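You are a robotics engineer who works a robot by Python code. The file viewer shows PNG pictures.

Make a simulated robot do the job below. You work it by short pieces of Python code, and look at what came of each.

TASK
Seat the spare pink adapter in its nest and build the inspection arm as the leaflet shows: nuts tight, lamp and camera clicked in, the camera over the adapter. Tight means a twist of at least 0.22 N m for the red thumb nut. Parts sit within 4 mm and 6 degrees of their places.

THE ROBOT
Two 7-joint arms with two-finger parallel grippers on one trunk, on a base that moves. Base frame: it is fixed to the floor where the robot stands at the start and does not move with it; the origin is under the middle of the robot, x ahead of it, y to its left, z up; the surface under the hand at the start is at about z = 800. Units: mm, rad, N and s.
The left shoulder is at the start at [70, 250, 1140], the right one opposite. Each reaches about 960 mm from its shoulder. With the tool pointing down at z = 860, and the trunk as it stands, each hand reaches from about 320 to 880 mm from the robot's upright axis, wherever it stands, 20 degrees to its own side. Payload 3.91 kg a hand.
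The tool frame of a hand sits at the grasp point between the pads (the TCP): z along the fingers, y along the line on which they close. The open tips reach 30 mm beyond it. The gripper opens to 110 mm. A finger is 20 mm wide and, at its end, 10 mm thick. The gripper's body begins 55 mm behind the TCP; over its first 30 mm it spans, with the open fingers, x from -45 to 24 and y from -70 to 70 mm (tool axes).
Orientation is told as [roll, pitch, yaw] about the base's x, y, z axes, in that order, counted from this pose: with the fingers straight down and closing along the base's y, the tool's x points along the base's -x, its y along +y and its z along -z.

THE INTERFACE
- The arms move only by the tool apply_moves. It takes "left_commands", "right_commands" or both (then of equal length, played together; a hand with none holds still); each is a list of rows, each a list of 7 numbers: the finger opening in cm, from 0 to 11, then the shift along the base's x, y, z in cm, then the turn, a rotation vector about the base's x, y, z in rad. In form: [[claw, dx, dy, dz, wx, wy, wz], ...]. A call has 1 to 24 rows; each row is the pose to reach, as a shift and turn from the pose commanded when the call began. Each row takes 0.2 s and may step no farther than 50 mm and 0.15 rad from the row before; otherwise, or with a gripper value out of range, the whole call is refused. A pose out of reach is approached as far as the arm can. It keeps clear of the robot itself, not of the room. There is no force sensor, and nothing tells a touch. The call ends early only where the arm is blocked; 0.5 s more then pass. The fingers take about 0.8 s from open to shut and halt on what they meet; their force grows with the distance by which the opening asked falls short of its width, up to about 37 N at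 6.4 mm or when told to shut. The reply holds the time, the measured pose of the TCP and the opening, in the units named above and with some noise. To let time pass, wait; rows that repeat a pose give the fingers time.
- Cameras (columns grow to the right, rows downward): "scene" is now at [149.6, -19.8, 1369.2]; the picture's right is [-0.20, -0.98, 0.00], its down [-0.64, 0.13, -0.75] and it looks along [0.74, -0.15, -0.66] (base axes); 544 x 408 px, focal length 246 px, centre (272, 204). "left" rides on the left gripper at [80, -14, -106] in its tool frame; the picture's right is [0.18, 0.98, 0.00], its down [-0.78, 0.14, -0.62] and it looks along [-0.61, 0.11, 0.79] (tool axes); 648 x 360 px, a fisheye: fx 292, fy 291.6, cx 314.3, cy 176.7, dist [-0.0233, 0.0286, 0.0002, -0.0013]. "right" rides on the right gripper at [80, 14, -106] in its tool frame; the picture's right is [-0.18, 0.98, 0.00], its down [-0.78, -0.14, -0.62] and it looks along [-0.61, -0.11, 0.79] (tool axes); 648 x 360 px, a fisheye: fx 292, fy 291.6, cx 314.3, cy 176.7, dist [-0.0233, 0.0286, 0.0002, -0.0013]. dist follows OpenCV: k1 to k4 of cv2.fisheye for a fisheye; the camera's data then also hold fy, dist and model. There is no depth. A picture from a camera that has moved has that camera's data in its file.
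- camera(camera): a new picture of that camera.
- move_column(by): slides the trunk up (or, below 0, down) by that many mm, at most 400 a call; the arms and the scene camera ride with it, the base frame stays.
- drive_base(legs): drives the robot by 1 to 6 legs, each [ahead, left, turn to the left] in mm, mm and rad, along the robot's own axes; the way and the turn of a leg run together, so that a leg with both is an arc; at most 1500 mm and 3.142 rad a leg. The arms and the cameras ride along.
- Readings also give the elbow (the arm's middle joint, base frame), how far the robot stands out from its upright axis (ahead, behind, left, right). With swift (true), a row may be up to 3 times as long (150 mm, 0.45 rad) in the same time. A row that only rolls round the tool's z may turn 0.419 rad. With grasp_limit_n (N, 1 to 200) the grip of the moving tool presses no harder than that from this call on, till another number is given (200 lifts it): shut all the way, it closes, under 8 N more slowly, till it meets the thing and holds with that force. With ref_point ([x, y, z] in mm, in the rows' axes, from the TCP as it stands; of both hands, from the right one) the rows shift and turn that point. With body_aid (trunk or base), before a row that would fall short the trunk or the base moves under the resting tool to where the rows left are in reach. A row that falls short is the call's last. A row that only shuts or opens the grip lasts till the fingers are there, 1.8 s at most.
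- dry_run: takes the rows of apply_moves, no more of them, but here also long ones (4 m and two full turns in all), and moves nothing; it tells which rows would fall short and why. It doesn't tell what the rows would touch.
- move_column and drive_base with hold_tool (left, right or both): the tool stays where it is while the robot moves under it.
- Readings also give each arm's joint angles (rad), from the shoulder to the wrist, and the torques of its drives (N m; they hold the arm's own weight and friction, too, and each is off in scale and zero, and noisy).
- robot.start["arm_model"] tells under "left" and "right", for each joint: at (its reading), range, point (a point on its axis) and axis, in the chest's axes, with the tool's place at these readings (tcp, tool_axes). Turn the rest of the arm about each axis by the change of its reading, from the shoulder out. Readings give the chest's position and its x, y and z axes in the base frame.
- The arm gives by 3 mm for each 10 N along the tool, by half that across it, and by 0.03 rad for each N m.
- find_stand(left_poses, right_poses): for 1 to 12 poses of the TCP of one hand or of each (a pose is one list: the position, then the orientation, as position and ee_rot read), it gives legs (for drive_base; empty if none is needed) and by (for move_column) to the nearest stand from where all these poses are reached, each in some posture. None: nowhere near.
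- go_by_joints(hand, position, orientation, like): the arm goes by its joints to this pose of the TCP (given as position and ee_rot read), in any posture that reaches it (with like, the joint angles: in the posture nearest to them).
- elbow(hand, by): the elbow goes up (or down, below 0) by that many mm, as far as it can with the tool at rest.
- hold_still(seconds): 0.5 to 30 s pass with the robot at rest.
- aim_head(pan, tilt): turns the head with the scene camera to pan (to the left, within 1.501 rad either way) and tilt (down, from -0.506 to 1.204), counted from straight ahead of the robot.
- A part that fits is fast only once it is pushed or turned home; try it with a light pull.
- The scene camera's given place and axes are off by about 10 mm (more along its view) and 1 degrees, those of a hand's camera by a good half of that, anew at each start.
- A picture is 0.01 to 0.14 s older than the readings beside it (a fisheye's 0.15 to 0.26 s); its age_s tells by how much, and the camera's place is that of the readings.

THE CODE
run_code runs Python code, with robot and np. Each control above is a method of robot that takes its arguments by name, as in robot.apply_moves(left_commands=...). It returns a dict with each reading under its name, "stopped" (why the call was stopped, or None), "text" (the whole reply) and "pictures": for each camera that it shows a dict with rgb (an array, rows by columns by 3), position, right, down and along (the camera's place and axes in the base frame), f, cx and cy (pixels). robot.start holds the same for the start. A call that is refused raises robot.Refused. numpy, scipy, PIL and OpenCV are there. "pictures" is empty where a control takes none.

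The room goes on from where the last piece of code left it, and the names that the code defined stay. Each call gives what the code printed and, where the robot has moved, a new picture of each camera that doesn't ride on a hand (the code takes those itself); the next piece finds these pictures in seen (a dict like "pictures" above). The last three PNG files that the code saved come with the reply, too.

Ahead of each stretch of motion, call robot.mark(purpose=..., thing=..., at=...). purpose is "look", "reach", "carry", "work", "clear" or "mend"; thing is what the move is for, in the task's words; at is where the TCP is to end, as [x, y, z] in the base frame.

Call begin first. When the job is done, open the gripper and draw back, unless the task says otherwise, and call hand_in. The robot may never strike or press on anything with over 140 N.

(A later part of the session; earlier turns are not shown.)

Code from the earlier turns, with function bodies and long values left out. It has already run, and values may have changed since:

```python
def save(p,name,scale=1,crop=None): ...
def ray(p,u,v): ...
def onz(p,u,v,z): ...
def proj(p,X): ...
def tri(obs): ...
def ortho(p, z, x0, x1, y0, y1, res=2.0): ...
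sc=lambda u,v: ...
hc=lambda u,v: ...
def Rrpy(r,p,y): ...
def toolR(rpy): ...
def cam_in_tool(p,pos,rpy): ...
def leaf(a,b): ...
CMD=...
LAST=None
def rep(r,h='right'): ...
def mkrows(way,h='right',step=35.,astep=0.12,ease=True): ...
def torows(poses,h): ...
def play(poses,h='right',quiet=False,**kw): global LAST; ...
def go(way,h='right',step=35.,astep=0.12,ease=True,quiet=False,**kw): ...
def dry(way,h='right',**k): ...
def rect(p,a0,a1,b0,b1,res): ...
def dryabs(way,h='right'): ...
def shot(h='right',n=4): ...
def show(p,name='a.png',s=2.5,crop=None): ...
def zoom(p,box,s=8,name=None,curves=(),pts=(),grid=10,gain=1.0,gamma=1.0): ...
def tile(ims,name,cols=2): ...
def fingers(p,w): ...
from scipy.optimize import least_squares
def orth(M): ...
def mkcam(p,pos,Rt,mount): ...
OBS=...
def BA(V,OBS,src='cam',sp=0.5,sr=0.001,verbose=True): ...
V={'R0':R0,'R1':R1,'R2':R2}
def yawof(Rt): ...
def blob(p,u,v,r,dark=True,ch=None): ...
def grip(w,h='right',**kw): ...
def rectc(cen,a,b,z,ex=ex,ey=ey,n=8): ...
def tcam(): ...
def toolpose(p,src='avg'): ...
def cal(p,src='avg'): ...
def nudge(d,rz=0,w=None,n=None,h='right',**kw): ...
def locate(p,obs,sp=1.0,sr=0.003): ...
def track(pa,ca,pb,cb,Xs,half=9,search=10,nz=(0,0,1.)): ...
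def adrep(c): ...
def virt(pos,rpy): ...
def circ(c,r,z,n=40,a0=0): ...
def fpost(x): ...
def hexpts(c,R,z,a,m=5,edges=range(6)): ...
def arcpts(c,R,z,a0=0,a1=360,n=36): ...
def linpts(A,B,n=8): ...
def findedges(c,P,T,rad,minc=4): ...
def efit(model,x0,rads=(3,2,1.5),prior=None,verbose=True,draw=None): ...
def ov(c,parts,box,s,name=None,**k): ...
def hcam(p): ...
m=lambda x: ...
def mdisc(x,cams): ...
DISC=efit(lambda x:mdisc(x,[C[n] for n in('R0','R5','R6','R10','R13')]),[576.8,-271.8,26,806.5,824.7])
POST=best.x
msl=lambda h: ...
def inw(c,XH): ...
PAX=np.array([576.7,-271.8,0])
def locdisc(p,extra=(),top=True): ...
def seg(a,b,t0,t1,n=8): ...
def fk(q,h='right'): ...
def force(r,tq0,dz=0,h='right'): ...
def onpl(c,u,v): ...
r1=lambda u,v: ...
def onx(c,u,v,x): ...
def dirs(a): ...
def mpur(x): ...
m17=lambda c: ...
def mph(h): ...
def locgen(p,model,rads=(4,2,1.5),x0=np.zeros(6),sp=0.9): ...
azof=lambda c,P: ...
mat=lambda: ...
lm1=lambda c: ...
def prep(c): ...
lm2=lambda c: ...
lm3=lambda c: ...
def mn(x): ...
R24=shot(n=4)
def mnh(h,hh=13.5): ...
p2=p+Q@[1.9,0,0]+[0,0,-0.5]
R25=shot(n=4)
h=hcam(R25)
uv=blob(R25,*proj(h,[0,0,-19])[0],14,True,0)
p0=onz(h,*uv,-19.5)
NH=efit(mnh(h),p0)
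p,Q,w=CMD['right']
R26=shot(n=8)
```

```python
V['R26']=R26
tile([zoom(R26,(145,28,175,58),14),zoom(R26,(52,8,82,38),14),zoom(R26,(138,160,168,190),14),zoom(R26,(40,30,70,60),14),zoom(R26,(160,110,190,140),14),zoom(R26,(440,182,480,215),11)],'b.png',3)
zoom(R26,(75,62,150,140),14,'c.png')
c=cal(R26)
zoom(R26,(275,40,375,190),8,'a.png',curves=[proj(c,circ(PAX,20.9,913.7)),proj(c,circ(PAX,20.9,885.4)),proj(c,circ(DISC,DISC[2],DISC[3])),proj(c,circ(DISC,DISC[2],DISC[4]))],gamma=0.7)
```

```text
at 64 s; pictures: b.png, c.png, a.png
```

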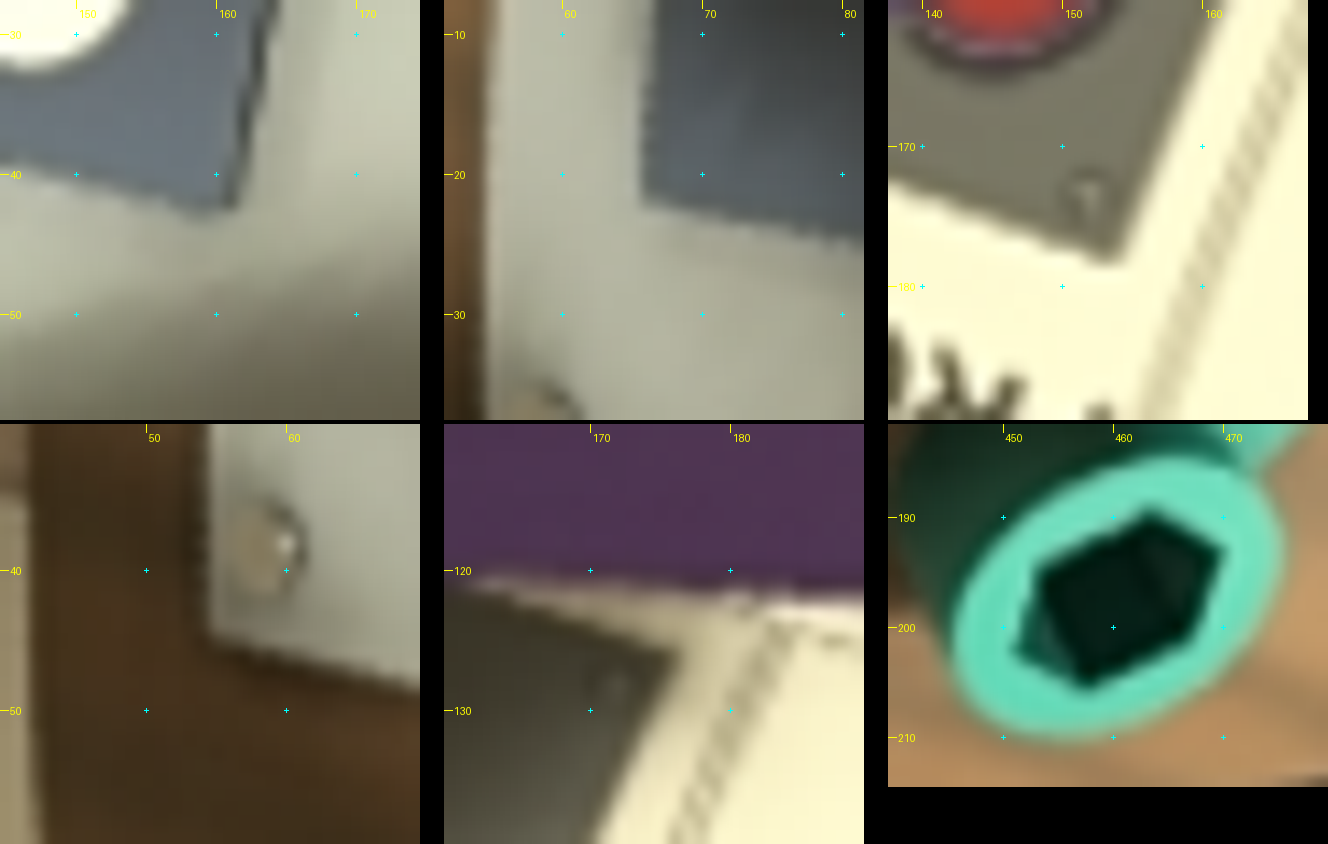

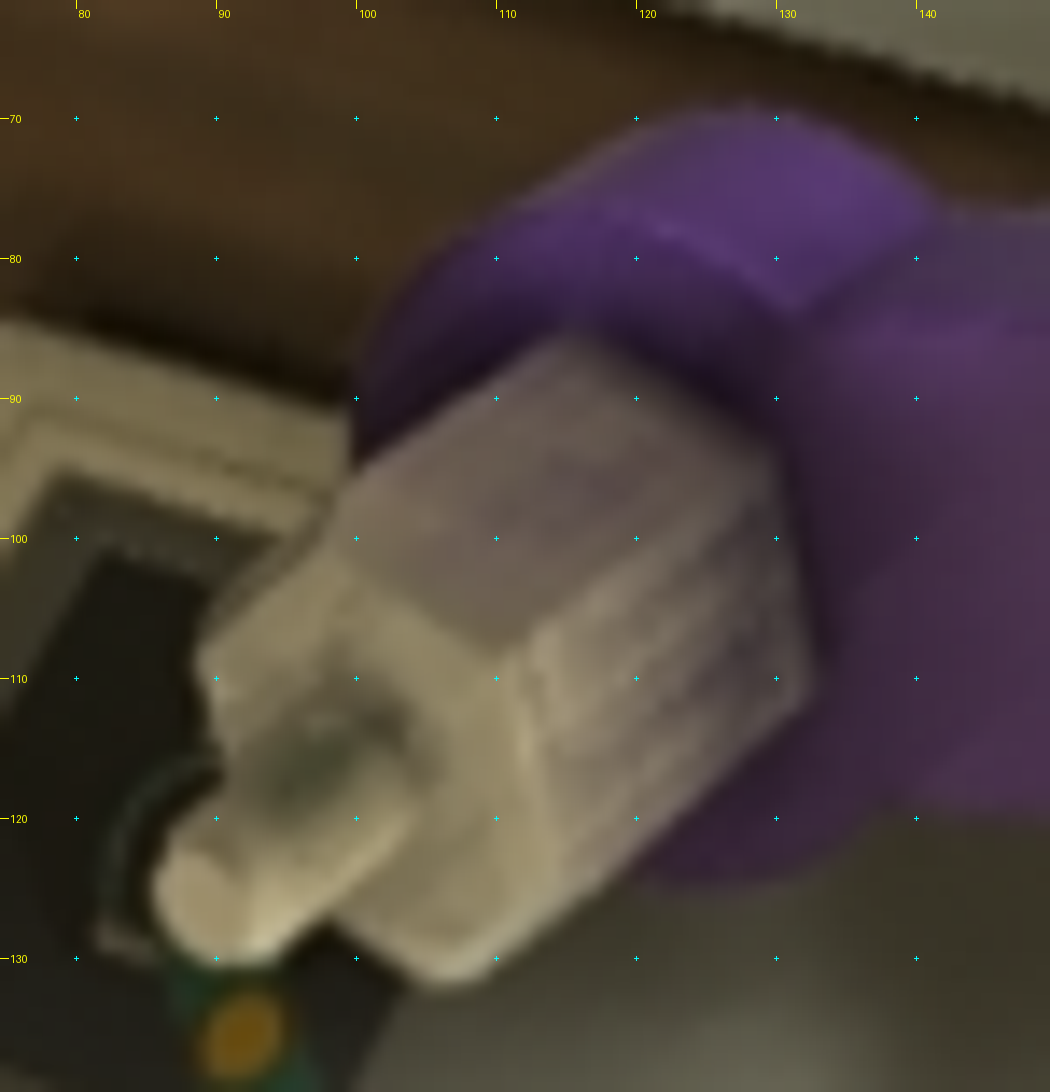

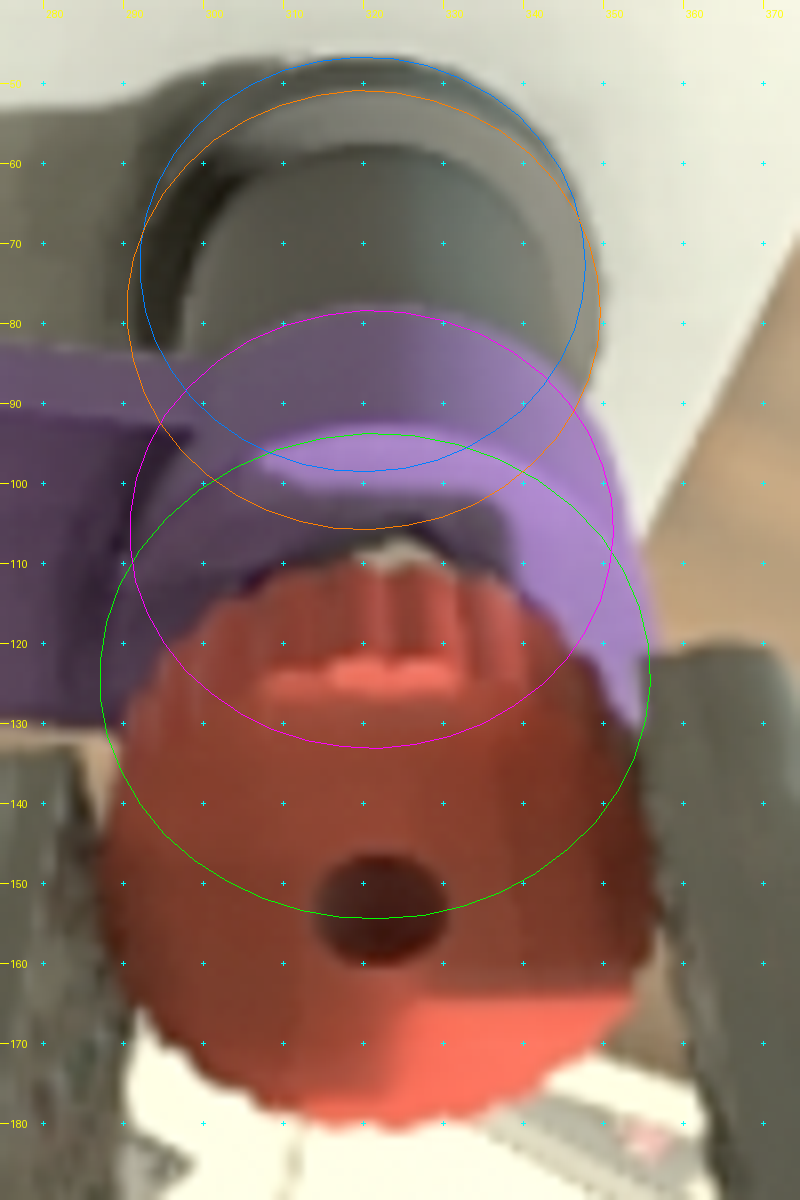

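```python
for k,uv in {'mFL':(161.3,43.0),'mFR':(65.5,22.2),'lpT':(154.3,178.6),'plFR':(54.3,44.5),'lpB':(176.7,125.9),'thex':(460.4,197.5),'moon':blob(R26,146.5,23,15,False),'camdot':blob(R26,473.6,48.3,6,False,2),'lnut':blob(R26,146.3,156,3.5,False,1)}.items(): OBS[k]['R26']=uv
del OBS['lnut']['R26']
MNT,PX,C=BA(V,OBS,'avg',0.8,0.002)
DISC=efit(lambda x:mdisc(x,[C[n] for n in('R0','R5','R6','R10','R13')]),DISC)
POST=least_squares(fpost,POST).x; print(POST)
c=C['R26']; print(c['tp'],toolpose(R26)[0])
az=azof(c,PAX)
mh=lambda x:[(c,arcpts(x[:2],20.9,x[2],az-75,az+25,14)),(c,arcpts(x[:2],20.9,x[2]-28.3,az-75,az+20,14)),(c,arcpts(x[:2],20.9,x[2],az-88,az-78,3))]
x=efit(mh,[*PAX[:2],913.7],prior=lambda x:[(x[2]-913.7)/0.5])
ov(c,[a[1] for a in mh(x)],(275,40,375,190),6,'a.png',gamma=0.7)
NH=efit(mnh(hcam(R26)),NH); print('nut bottom',inw(c,NH-[0,0,13.5]),yawof(c['tR']))
for z in (937,939,941):
    X=onz(c,88.9,126.2,z)-PAX; print(z,np.hypot(*X[:2]),np.degrees(np.arctan2(X[1],X[0])))
```

```text
avg cost 44.90851924813046 mount [-0.297 -2.262  1.868] [ 7.083  6.112 -0.117] fing [-0.304  0.897 -0.089] sd [0.38  0.266 0.617] [1.283 1.535 1.384]
   R0 [ 0.585 -0.05  -0.349] [-0.002 -0.058 -0.07 ]
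   R1 [-0.13  -0.483 -0.41 ] [-0.865  0.513 -2.518]
   R2 [-0.432 -0.213  0.135] [-1.351 -0.157 -0.306]
   R3 [-0.519  0.111  0.773] [-0.035 -0.134  0.304]
   R5 [ 0.355 -1.123 -0.075] [-0.446 -0.886  0.536]
   R6 [0.568 0.472 1.423] [0.513 0.107 0.703]
   R10 [-0.161  0.774  0.315] [0.081 0.408 1.68 ]
   R11 [ 0.01   0.876 -0.392] [ 0.612 -0.337  2.015]
   R13 [-0.467 -0.046 -0.494] [ 0.863 -0.438 -6.008]
   R17 [-0.746 -0.269  0.111] [-0.221  0.362  0.056]
   R23 [ 0.402  0.546 -0.688] [ 0.75  -0.012  0.076]
   R26 [ 0.519 -0.637 -0.016] [ 0.744 -0.389 -1.188]
   nut1 [643.194  59.314 813.12 ] sd [0.6 0.5 1.1] [[-0.2, 0.1], [0.1, 0.0], [0.1, -0.1], [-0.1, 0.0]]
   phex [764.101 -74.474 827.381] sd [0.7 0.5 0.9] [[-0.0, 0.0], [0.3, 0.1], [-0.1, 0.0], [-0.1, -0.0], [-0.0, -0.0]]
   lBL [ 689.004 -138.898  800.915] sd [0.8 0.7 1.1] [[0.2, 0.5], [-0.4, -0.1], [-0.0, -0.6]]
   nine [ 728.003 -158.19   879.063] sd [0.6 0.5 0.8] [[0.1, -0.0], [-0.1, -0.0], [-0.1, -0.3], [0.2, 0.1], [-0.1, -0.0]]
   plFR [ 593.28  -588.097  804.424] sd [1.4 3.2 3.1] [[-0.0, 0.1], [-0.2, -0.1], [0.2, 0.1]]
   lnut [ 684.264 -426.286  851.008] sd [1.8 1.6 2.2] [[-0.1, 0.1], [0.0, -0.1], [0.1, 0.1]]
   a1 [501.162  69.331 812.116] sd [0.5 0.5 1.1] [[-0.3, 0.1], [-0.1, 0.3], [0.1, -0.1]]
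   a2 [518.672  69.012 812.92 ] sd [0.5 0.5 1.1] [[0.1, -0.1], [-0.1, 0.1], [-0.1, 0.1]]
   a3 [518.115  23.649 812.369] sd [0.4 0.6 1. ] [[0.2, -0.1], [0.1, -0.3], [-0.1, 0.1]]
   a4 [499.958  23.841 812.539] sd [0.5 0.6 1. ] [[0.0, -0.1], [-0.1, 0.2], [-0.1, 0.0]]
   plFL [ 630.029 -232.349  806.562] sd [0.4 0.5 0.8] [[-0.1, -0.1], [0.3, -0.6], [-0.0, 0.1], [0.1, 0.2]]
   plNL [ 471.781 -215.414  806.978] sd [0.4 0.5 0.9] [[0.1, 0.2], [-0.1, -0.0], [-0.2, -0.0], [0.5, -0.1]]
   plNR [ 434.077 -568.151  806.509] sd [0.8 0.8 1.1] [[-0.1, -0.1], [0.2, -0.0], [0.1, 0.1]]
   mFL [ 577.408 -431.14   809.116] sd [0.4 0.5 1. ] [[-0.2, 0.0], [-0.3, -0.7], [-0.2, -0.3], [-0.3, -0.4]]
   mFR [ 563.887 -559.984  810.346] sd [0.6 0.8 1.2] [[0.1, -0.0], [0.3, 0.1], [-0.0, -0.0], [-0.4, 0.1], [0.1, -0.0]]
   mNR [ 449.882 -548.05   809.294] sd [0.8 0.7 1. ] [[0.0, -0.1], [-0.3, -0.0], [-0.1, 0.0]]
   moon [ 558.868 -448.742  810.005] sd [0.4 0.5 0.9] [[0.1, -0.1], [0.2, -0.0], [0.0, 0.1], [0.0, 0.1]]
   peak [ 540.68  -453.361  810.012] sd [0.5 0.5 0.9] [[-0.0, -0.1], [0.2, 0.0], [0.2, 0.2], [0.4, -0.2]]
   camdot [ 500.394 -170.307  860.238] sd [0.4 0.5 0.8] [[0.1, -0.2], [0.2, 0.1], [0.0, 0.1], [-0.2, 0.1], [-0.1, 0.2]]
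   niFL [ 537.512 -482.531  815.043] sd [0.6 0.6 1.4] [[0.1, 0.2], [-0.1, -0.2]]
   niFR [ 535.525 -501.472  815.312] sd [0.7 0.6 1.5] [[-0.0, -0.0], [0.0, 0.0]]
   lpT [ 694.932 -408.871  869.388] sd [1.8 1.4 1.9] [[0.1, 0.1], [-0.1, -0.0], [-0.1, -0.1]]
   lpB [ 664.227 -405.901  815.03 ] sd [1.5 1.2 2.2] [[0.1, -0.1], [-0.0, 0.0], [-0.1, 0.1]]
   mNL [ 463.501 -418.398  810.712] sd [0.6 1.1 1.6] [[-0.2, 0.2], [-0.4, 0.4], [0.0, -0.7]]
   slv [475.602 -88.592 859.066] sd [0.4 0.5 0.9] [[-0.2, 0.1], [-0.0, 0.1], [-0.1, -0.1]]
   thex [665.271 -64.036 823.113] sd [0.5 0.5 0.9] [[-0.0, 0.2], [0.1, 0.1], [0.2, -0.0], [0.1, 0.0]]
   stud [ 576.741 -270.953  927.646] sd [0.5 0.7 1.6] [[-0.0, 0.1], [0.0, -0.1]]
   nut2 [920.048  13.025 812.03 ] sd [2.6 1.1 2.2] [[-0.0, 0.1], [0.0, -0.0]]
fit [ 576.534 -271.965   25.852  807.51   825.245] sd [0.05  0.079 0.065 0.148 0.218] n 106 medres px 0.13
[ 576.86  -271.732    0.16    12.251  913.114   13.725  825.029  926.657]
[ 575.532 -273.141  966.568] [ 575.012 -272.504  966.584]
fit [ 576.318 -272.045  914.103] sd [0.228 0.16  0.709] n 30 medres px 0.14
fit [  0.412   0.055 -20.08 ] sd [0.168 0.055 0.284] n 60 medres px 0.25
nut bottom [ 575.879 -272.919  932.988] [-0.     0.     0.451]
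937 150.56437361479723 -81.51898886921975
939 148.52212780539858 -81.98600441590163
941 146.49002427083659 -82.46600943685274
at 64 s; pictures: a.png
```

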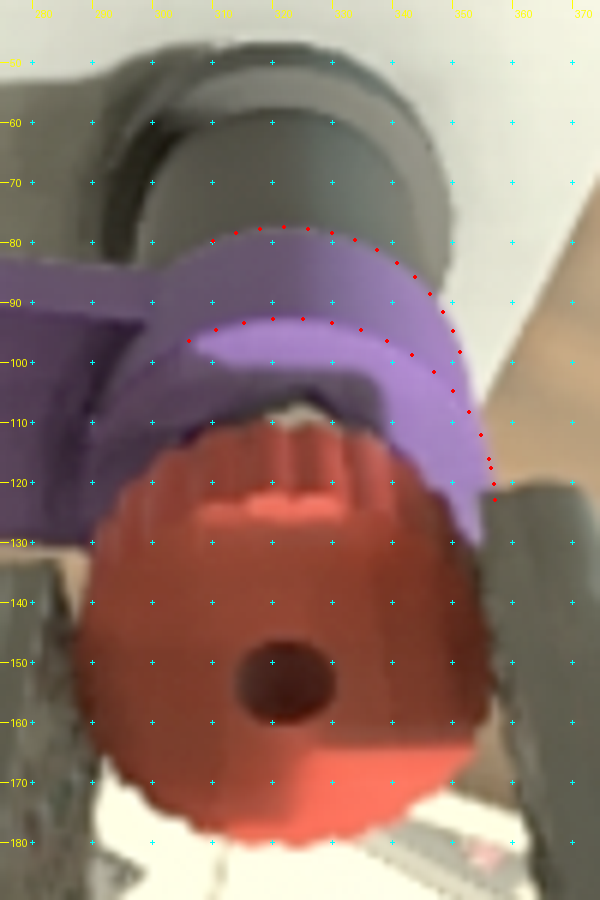

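```python
nudge([0.7,1.0,-4.2],n=2)
R27=shot(n=6)
def lmhub(c):
    az=azof(c,PAX); HC=[576.45,-271.95]
    return [arcpts(HC,20.9,913.9,az-75,az+25,14),arcpts(HC,20.9,885.6,az-75,az+20,14),arcpts(DISC[:2],DISC[2],DISC[3],az-60,az+5,8),seg('plFL','plNL',0.12,0.6,8),seg('mFL','mFR',0.05,0.95,8),seg('mFL','mNL',0.03,0.3,5),seg('plFL','plFR',0.6,0.95,5)]
c,mm=locgen(R27,lmhub); print('nut bottom',inw(c,NH-[0,0,13.5])-PAX,yawof(c['tR']))
ov(c,mm,(40,0,420,190),4,'a.png',gamma=0.7)
```

```text
t 64.9 pos [578.1, -271.2, 962.0] rot [-0.001, 0.001, 0.451] w 35.1 stop None
  q [1.506, 0.902, -1.443, 1.826, -1.595, 1.655, -2.672] tq [16.38, 0.77, 11.19, 1.3, 0.04, 0.0, -0.02]
fit [-0.155 -0.602  2.894  1.679 -0.111 -0.832] sd [0.158 0.199 0.311 1.271 1.161 0.816] n 67 medres px 0.17
nut bottom [  0.525   1.709 931.537] [ 0.001 -0.     0.45 ]
at 65 s; pictures: scene, a.png
```

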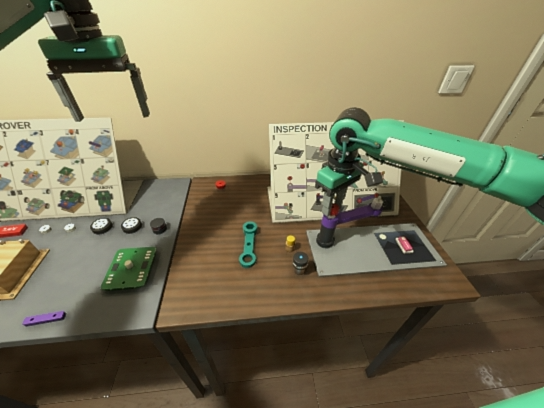

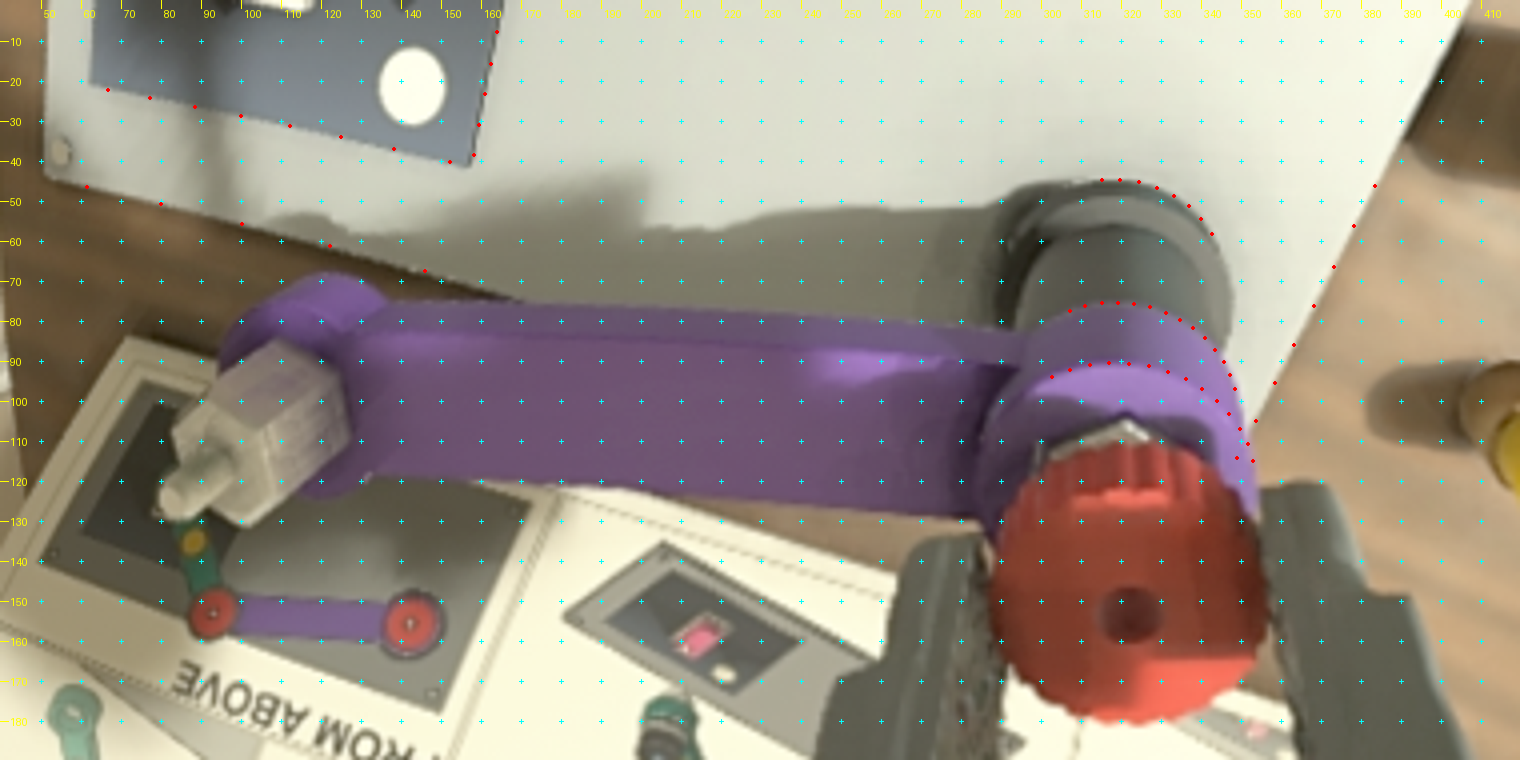

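```python
def still(t=0.5,quiet=False):
    global LAST
    LAST=robot.hold_still(seconds=t)
    if not quiet: rep(LAST)
print(R27['age_s'])
still()
R28=shot(n=6)
c,mm=locgen(R28,lmhub); print('nut bottom',inw(c,NH-[0,0,13.5])-PAX,yawof(c['tR']),CMD['right'][0],c['tp'])
```

```text
0.161
t 65.4 pos [578.1, -271.2, 962.0] rot [0.0, 0.001, 0.451] w 35.1 stop None
  q [1.506, 0.902, -1.443, 1.826, -1.595, 1.655, -2.672] tq [17.1, 1.0, 11.16, 1.34, 0.12, 0.06, 0.0]
fit [-0.433 -0.992  1.966  1.067 -0.829 -0.88 ] sd [0.151 0.186 0.295 1.17  1.17  0.78 ] n 66 medres px 0.14
nut bottom [  0.256   1.324 930.608] [ 0.001 -0.     0.45 ] [ 578.2 -271.   962.8] [ 576.612 -270.747  964.188]
at 65 s; pictures: scene
```

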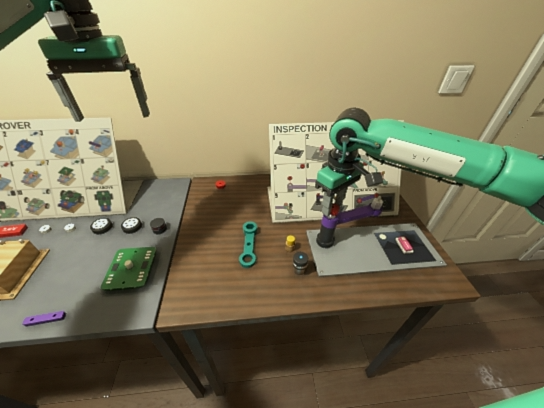

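```python
TQ0=np.array([16.7,0.8,11.2,1.32,0.07,0.06,-0.01])
p,Q,w=CMD['right']
play([(p+[-0.2,-1.0,-d],Q,w) for d in (1,3,5,6,6)])
print(force(LAST,TQ0,-30))
R29=shot(n=6)
def nutrep(p,lm=None):
    c,mm=locgen(p,lm or lmhub); x=efit(mnh(hcam(p)),NH)
    print('nut bottom',inw(c,x-[0,0,13.5])-PAX,'(fixed grip)',inw(c,NH-[0,0,13.5])-PAX,yawof(c['tR']),'cmd',CMD['right'][0]); return c,mm
c,mm=nutrep(R29)
ov(c,mm,(270,40,380,190),7,'a.png',gamma=0.7)
```

```text
t 66.5 pos [577.1, -270.5, 961.2] rot [-0.003, -0.001, 0.451] w 35.1 stop None
  q [1.501, 0.902, -1.443, 1.826, -1.6, 1.651, -2.674] tq [13.75, 0.11, 7.7, 0.42, 0.1, 0.03, -0.03]
(array([-0.2, -0.1,  7.5]), -0.02)
fit [-0.603 -0.152  1.934  2.291 -0.627 -1.166] sd [0.156 0.212 0.306 1.343 1.189 0.867] n 66 medres px 0.13
fit [  0.41    0.042 -20.059] sd [0.169 0.067 0.28 ] n 60 medres px 0.32
nut bottom [  0.17    1.542 928.976] (fixed grip) [  0.166   1.555 928.955] [-0.    -0.002  0.45 ] cmd [ 578.  -272.   956.8]
at 67 s; pictures: scene, a.png
```

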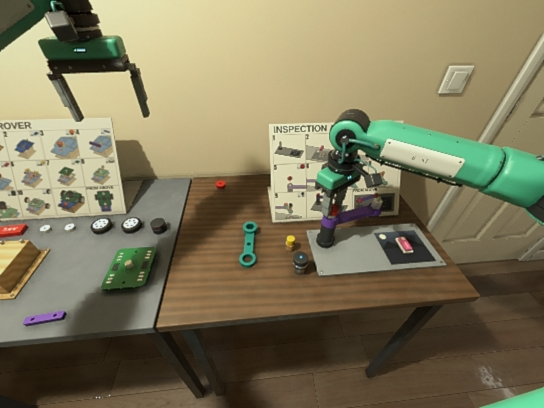

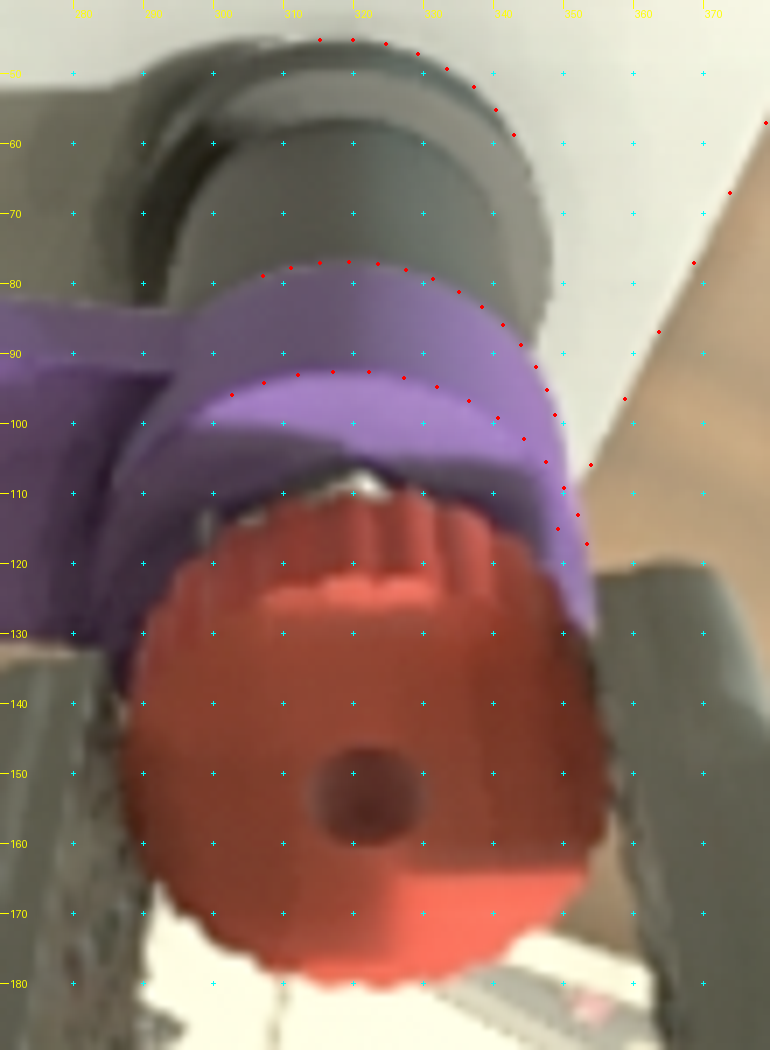

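```python
p,Q,w=CMD['right']
play([(p+[0,-0.4,4.5],Q,w),(p+[0,-0.8,5.2],Q,w),(p+[0,-0.8,5.2],Q,w)])
print(force(LAST,TQ0,-30))
R30=shot(n=6); c,mm=nutrep(R30)
```

```text
t 67.3 pos [577.4, -272.5, 962.2] rot [0.0, 0.001, 0.451] w 35.1 stop None
  q [1.503, 0.904, -1.442, 1.824, -1.597, 1.653, -2.677] tq [16.93, 0.87, 11.04, 1.24, 0.04, 0.08, 0.0]
(array([-0.1,  0.2, -0.1]), 0.01)
fit [ 0.331 -0.035  1.138  2.017 -0.482 -0.11 ] sd [0.137 0.203 0.277 1.25  1.097 0.795] n 67 medres px 0.11
fit [  0.41    0.065 -20.046] sd [0.192 0.06  0.314] n 61 medres px 0.29
nut bottom [  1.101  -0.016 929.477] (fixed grip) [  1.107  -0.025 929.443] [ 0.002 -0.001  0.451] cmd [ 578.  -272.8  962. ]
at 67 s; pictures: scene
```

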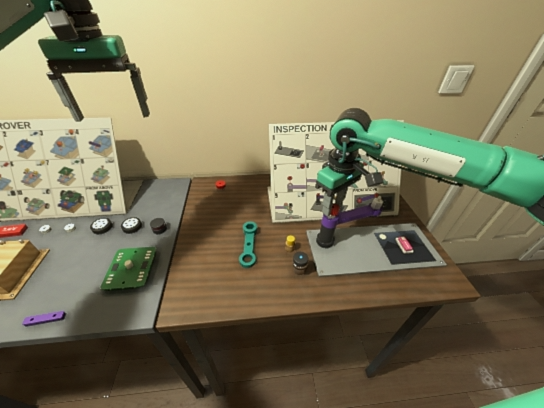

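```python
p,Q,w=CMD['right']
play([(p+[-0.8,0,-d],Q,w) for d in (0,0.5,2.5,4.5,5,5)])
print(force(LAST,TQ0,-30))
R31=shot(n=6); c,mm=nutrep(R31)
```

```text
t 68.6 pos [575.2, -272.2, 957.0] rot [0.0, 0.001, 0.451] w 35.1 stop None
  q [1.496, 0.908, -1.443, 1.831, -1.602, 1.648, -2.674] tq [16.93, 0.67, 10.98, 1.03, 0.15, 0.09, -0.03]
(array([ 0.3, -0.1, -0.1]), -0.02)
fit [ 0.325 -0.761  2.077  0.024 -2.026 -2.399] sd [0.158 0.186 0.287 1.143 1.257 0.868] n 65 medres px 0.18
fit [  0.463   0.075 -20.075] sd [0.164 0.059 0.282] n 62 medres px 0.22
nut bottom [ -0.824   0.349 925.105] (fixed grip) [ -0.862   0.309 925.099] [-0.001 -0.001  0.45 ] cmd [ 577.2 -272.8  957. ]
at 69 s; pictures: scene
```

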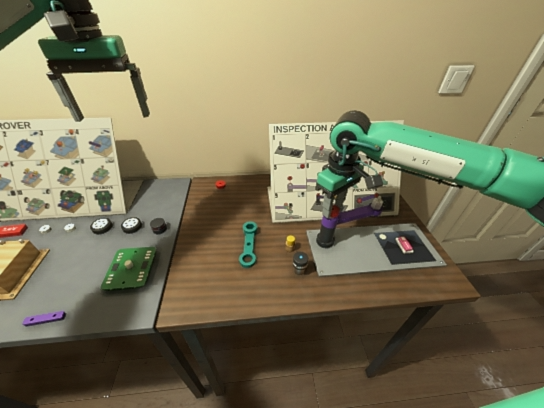

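```python
p,Q,w=CMD['right']
play([(p+[0.6,0,-d],Q,w) for d in (1.5,3,4,4)])
print(force(LAST,TQ0,-30))
R32=shot(n=6); c,mm=nutrep(R32)
```

```text
t 69.6 pos [576.7, -271.5, 953.5] rot [-0.001, 0.003, 0.451] w 35.1 stop None
  q [1.491, 0.904, -1.447, 1.829, -1.609, 1.642, -2.672] tq [16.71, -0.16, 11.62, 1.88, 0.49, -0.21, -0.06]
(array([ 0.8, -2.1, -0.6]), -0.05)
fit [-0.71  -0.415  1.988 -3.838 -3.    -2.225] sd [0.164 0.195 0.305 1.307 1.37  0.924] n 65 medres px 0.2
fit [  0.357   0.041 -19.955] sd [0.171 0.057 0.299] n 61 medres px 0.28
nut bottom [ -0.828   0.353 921.675] (fixed grip) [ -0.784   0.388 921.549] [-0.006  0.     0.449] cmd [ 577.8 -272.8  953. ]
at 70 s; pictures: scene
```

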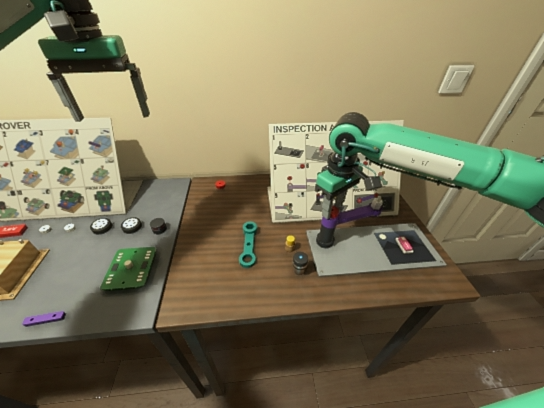

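```python
p,Q,w=CMD['right']
play([(p+[0,-0.2,-d],Q,w) for d in (1.5,3,4,4)])
print(force(LAST,TQ0,-30))
R33=shot(n=6); c,mm=nutrep(R33)
ov(c,mm,(270,40,380,190),7,'a.png',gamma=0.7)
```

```text
t 70.4 pos [575.7, -271.3, 952.5] rot [-0.003, 0.003, 0.451] w 35.1 stop None
  q [1.489, 0.904, -1.447, 1.827, -1.611, 1.641, -2.676] tq [14.85, -0.4, 9.36, 1.68, 0.41, -0.4, 0.0]
(array([-0.1, -2.5,  4.6]), 0.01)
fit [ 0.184 -0.678  1.464  0.994 -0.738 -1.388] sd [0.147 0.174 0.282 1.16  1.165 0.791] n 63 medres px 0.15
fit [  0.54   -0.047 -20.38 ] sd [0.164 0.057 0.265] n 62 medres px 0.22
nut bottom [ -0.342  -0.166 920.043] (fixed grip) [ -0.501  -0.129 920.343] [-0.002  0.001  0.449] cmd [ 577.8 -273.   949. ]
at 70 s; pictures: scene, a.png
```

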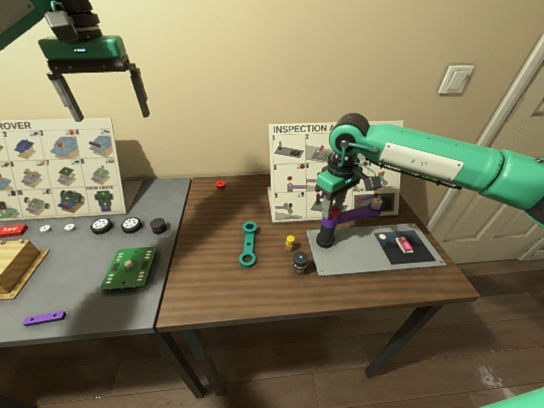

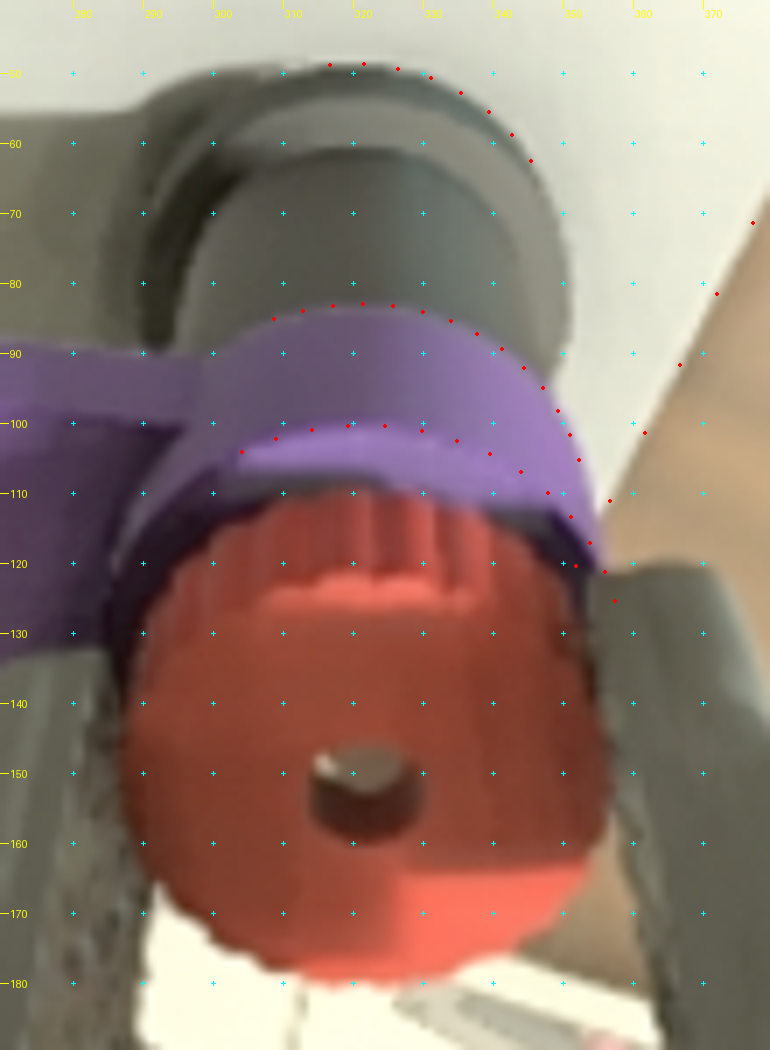

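```python
robot.mark(purpose='work',thing='red thumb nut',at=[576.7,-271.8,947])
def spin(ang,dz=0,st_=0.36,w=None,dxy=(0,0),**kw):
    p,Q,w0=CMD['right']; n=int(np.ceil(abs(ang)/st_)); 
    ts=np.arange(1,n+1)/n
    poses=[(p+np.array([dxy[0],dxy[1],dz])*t,Rrpy(0,0,ang*t)@Q,w0 if w is None else w) for t in ts]
    rows=[[poses[i][2]/10,dxy[0]*t/10,dxy[1]*t/10,dz*t/10,0,0,float(ang*t)] for i,t in enumerate(ts)]
    global LAST
    r=robot.apply_moves(right_commands=rows,**kw); LAST=r; CMD['right']=[poses[-1][0],poses[-1][1],poses[-1][2]]
    rep(r); 
    if r['stopped']: print(r['text'])
    print('  force',force(r,TQ0,-30)); return r
try: spin(-2.8,dz=-0.6,dxy=(0,-0.3),grasp_limit_n=14)
except robot.Refused as e: print('refused',e)
R34=shot(n=4); show(R34,'a.png',2.5)
```

```text
t 72.5 pos [576.3, -271.4, 951.7] rot [0.001, 0.0, -2.351] w 35.0 stop None
  q [1.515, 0.908, -1.475, 1.827, -1.595, 1.627, 0.127] tq [13.56, 0.8, 8.95, 2.61, 0.56, -0.02, 0.06]
  force (array([ 1.6, -1.6,  5.6]), 0.07)
at 72 s; pictures: scene, a.png
```

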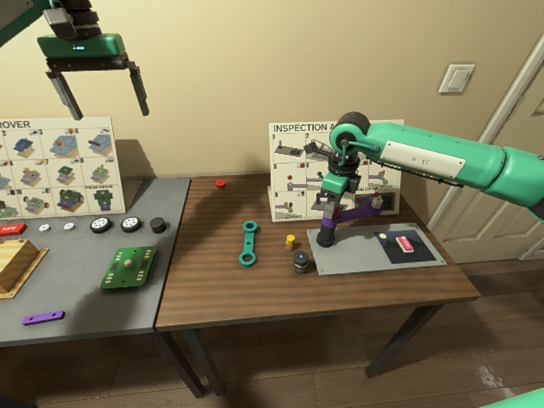

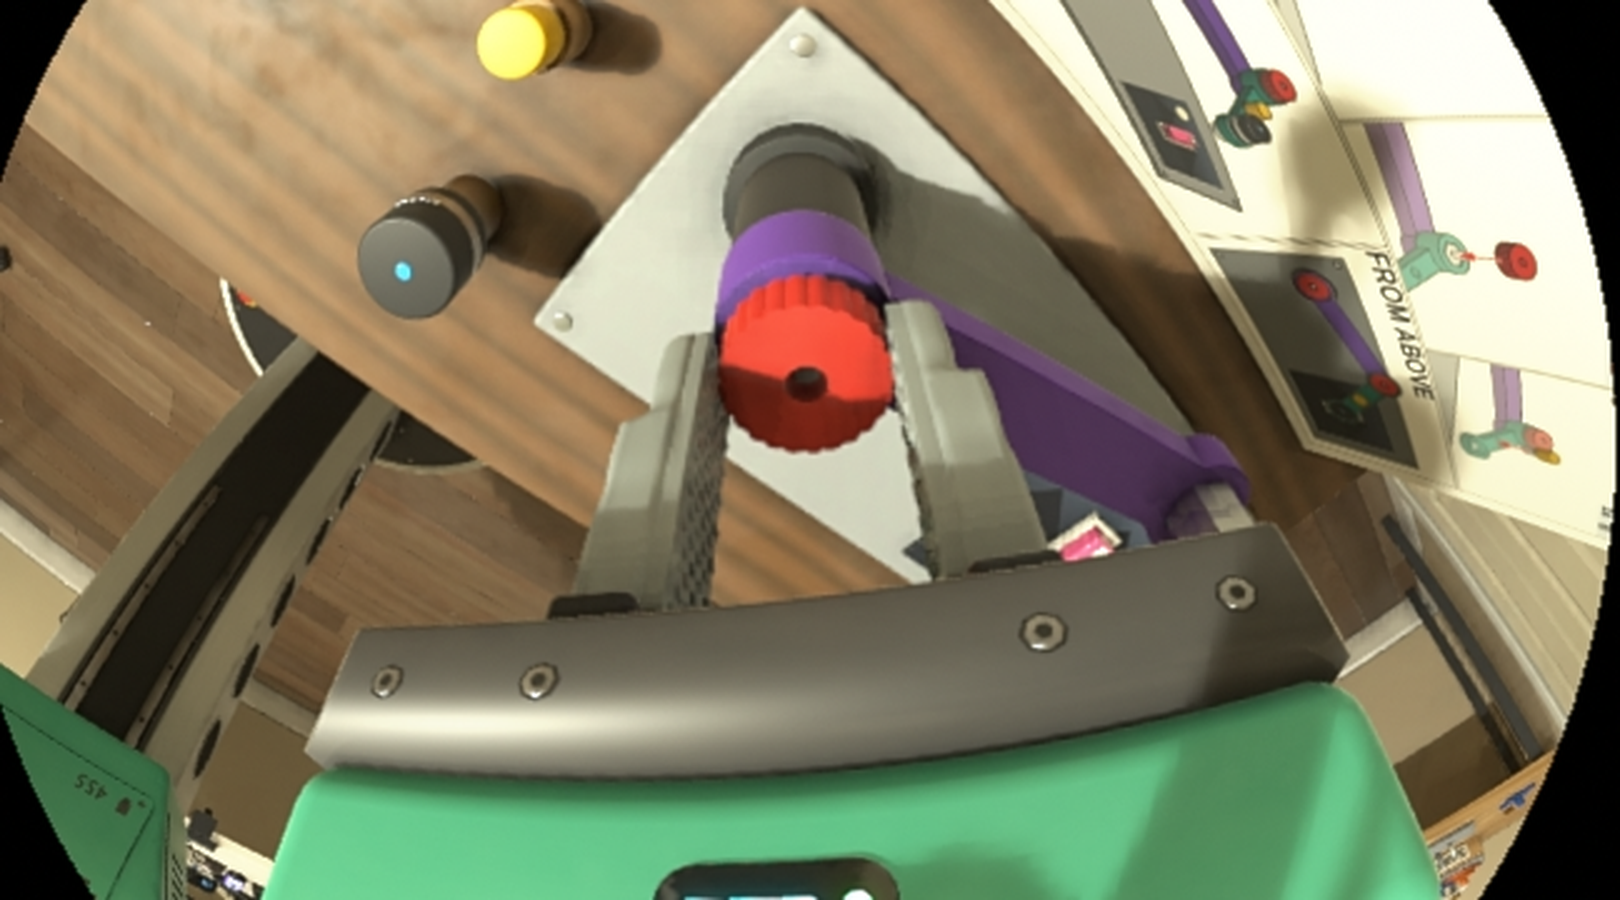

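```python
spin(-2.7,dz=-0.5)
R35=shot(n=4)
def lmany(c):
    az=azof(c,PAX); HC=[576.45,-271.95]; out=[arcpts(DISC[:2],DISC[2],DISC[3],az-50,az+50,10),arcpts(HC,20.9,885.6,az-50,az+50,10),seg('plFL','plNL',0.02,0.98,16),seg('plFL','plFR',0.02,0.5,10),seg('plNL','plNR',0.02,0.5,10)]
    return out
ims=[]
for p_ in (R33,R34,R35):
    c,mm=locgen(p_,lmany); x=efit(mnh(hcam(p_)),NH,prior=lambda x:[(x[2]+20.1)/0.3],verbose=False); print(x,inw(c,x-[0,0,13.5])-PAX)
    ims.append(zoom(p_,(300,135,345,170),10,gamma=0.6))
tile(ims,'b.png',3); ov(c,mm,(130,0,520,240),4,'a.png')
```

```text
t 74.6 pos [576.7, -272.9, 950.7] rot [-0.001, 0.0, 1.235] w 35.0 stop None
  q [1.475, 0.906, -1.417, 1.829, -1.614, 1.658, 2.822] tq [13.92, 0.97, 9.02, 2.12, 0.57, -0.08, 0.04]
  force (array([ 1.4, -1.7,  5.2]), 0.05)
fit [ 0.564 -0.394  0.616  1.148  0.192  0.528] sd [0.253 0.207 0.624 1.533 1.4   1.482] n 39 medres px 0.11
[  0.513  -0.037 -20.359] [ -0.023   0.123 919.216]
fit [ 0.009 -0.218 -0.373  1.252  1.899 19.237] sd [0.158 0.195 0.293 1.421 1.193 1.27 ] n 59 medres px 0.13
[  0.53   -0.011 -20.372] [ -0.604  -0.588 917.336]
fit [ 0.259 -0.586  1.699  0.787 -0.164  9.313] sd [0.218 0.254 0.559 1.587 1.688 2.43 ] n 38 medres px 0.13
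[  0.116   0.035 -19.516] [ -0.115  -0.394 919.283]
at 75 s; pictures: scene, b.png, a.png
```

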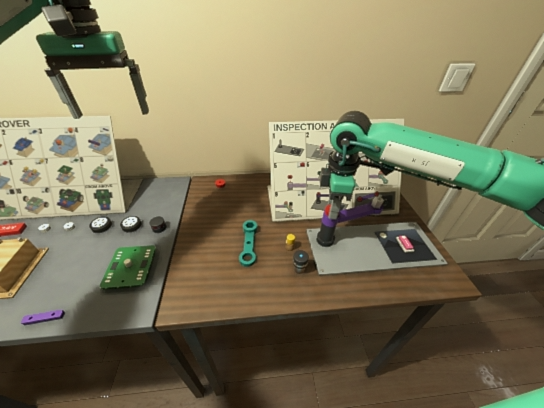

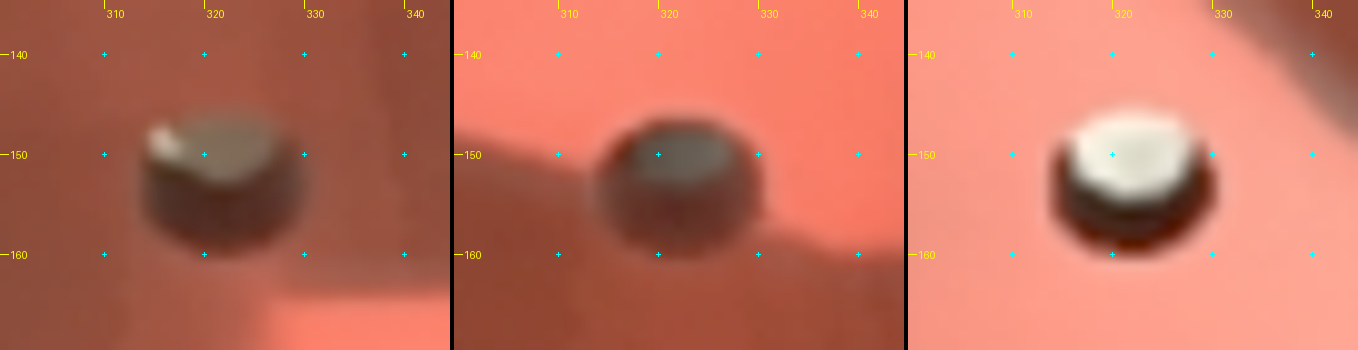

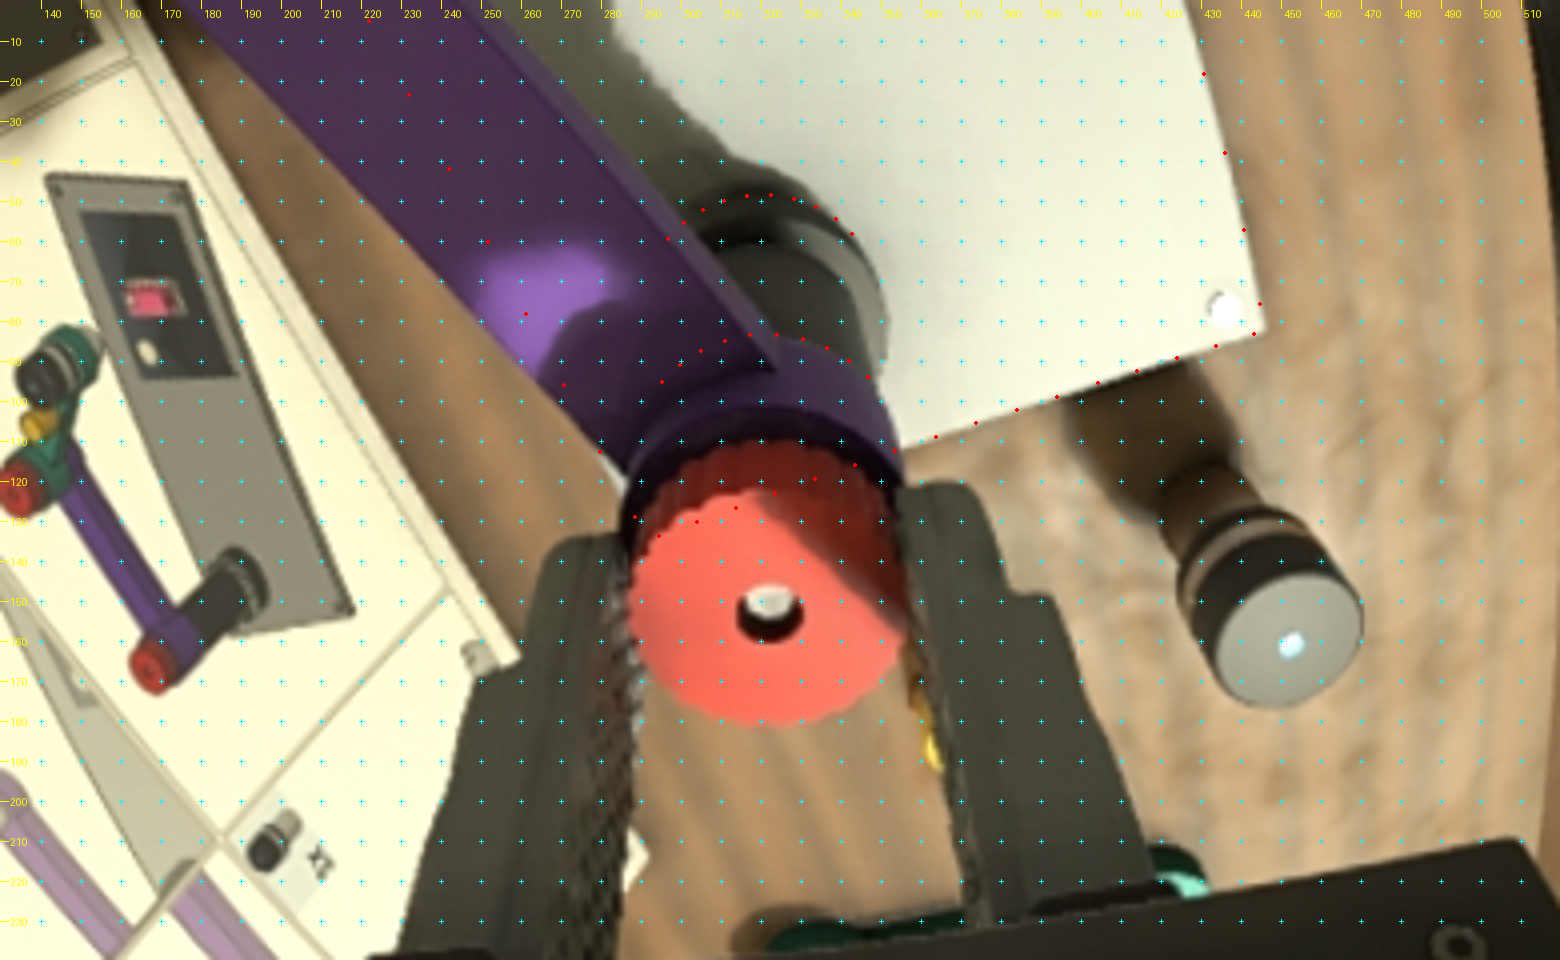

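```python
def regrip(back,z,wopen=45,lim=14):
    global LAST
    p,Q,w0=CMD['right']; dz=z-p[2]; n=int(np.ceil(abs(back)/0.41))
    rows=[[wopen/10,0,0,0,0,0,0]]+[[wopen/10,0,0,dz/10*min(1,i/3),0,0,back*i/n] for i in range(1,n+1)]
    LAST=robot.apply_moves(right_commands=rows); CMD['right']=[p+[0,0,dz],Rrpy(0,0,back)@Q,float(wopen)]
    rep(LAST)
    if LAST['stopped']: print(LAST['text'])
regrip(5.65,949)
R36=shot(n=4); h=hcam(R36); uv=blob(R36,*proj(h,[0,0,-18])[0],14,True,0)
x=efit(mnh(h),onz(h,*uv,-18)); ov(h,[a[1] for a in mnh(h)(x)],(260,80,385,195),7,'a.png',gamma=0.7)
```

```text
t 78.3 pos [576.6, -272.8, 948.1] rot [0.005, 0.002, 0.599] w 45.3 stop None
  q [1.531, 0.909, -1.487, 1.829, -1.583, 1.627, -2.824] tq [16.41, 0.19, 11.63, 1.71, 0.15, -0.01, 0.0]
fit [  0.619  -0.152 -17.388] sd [0.167 0.06  0.276] n 66 medres px 0.35
at 78 s; pictures: scene, a.png
```

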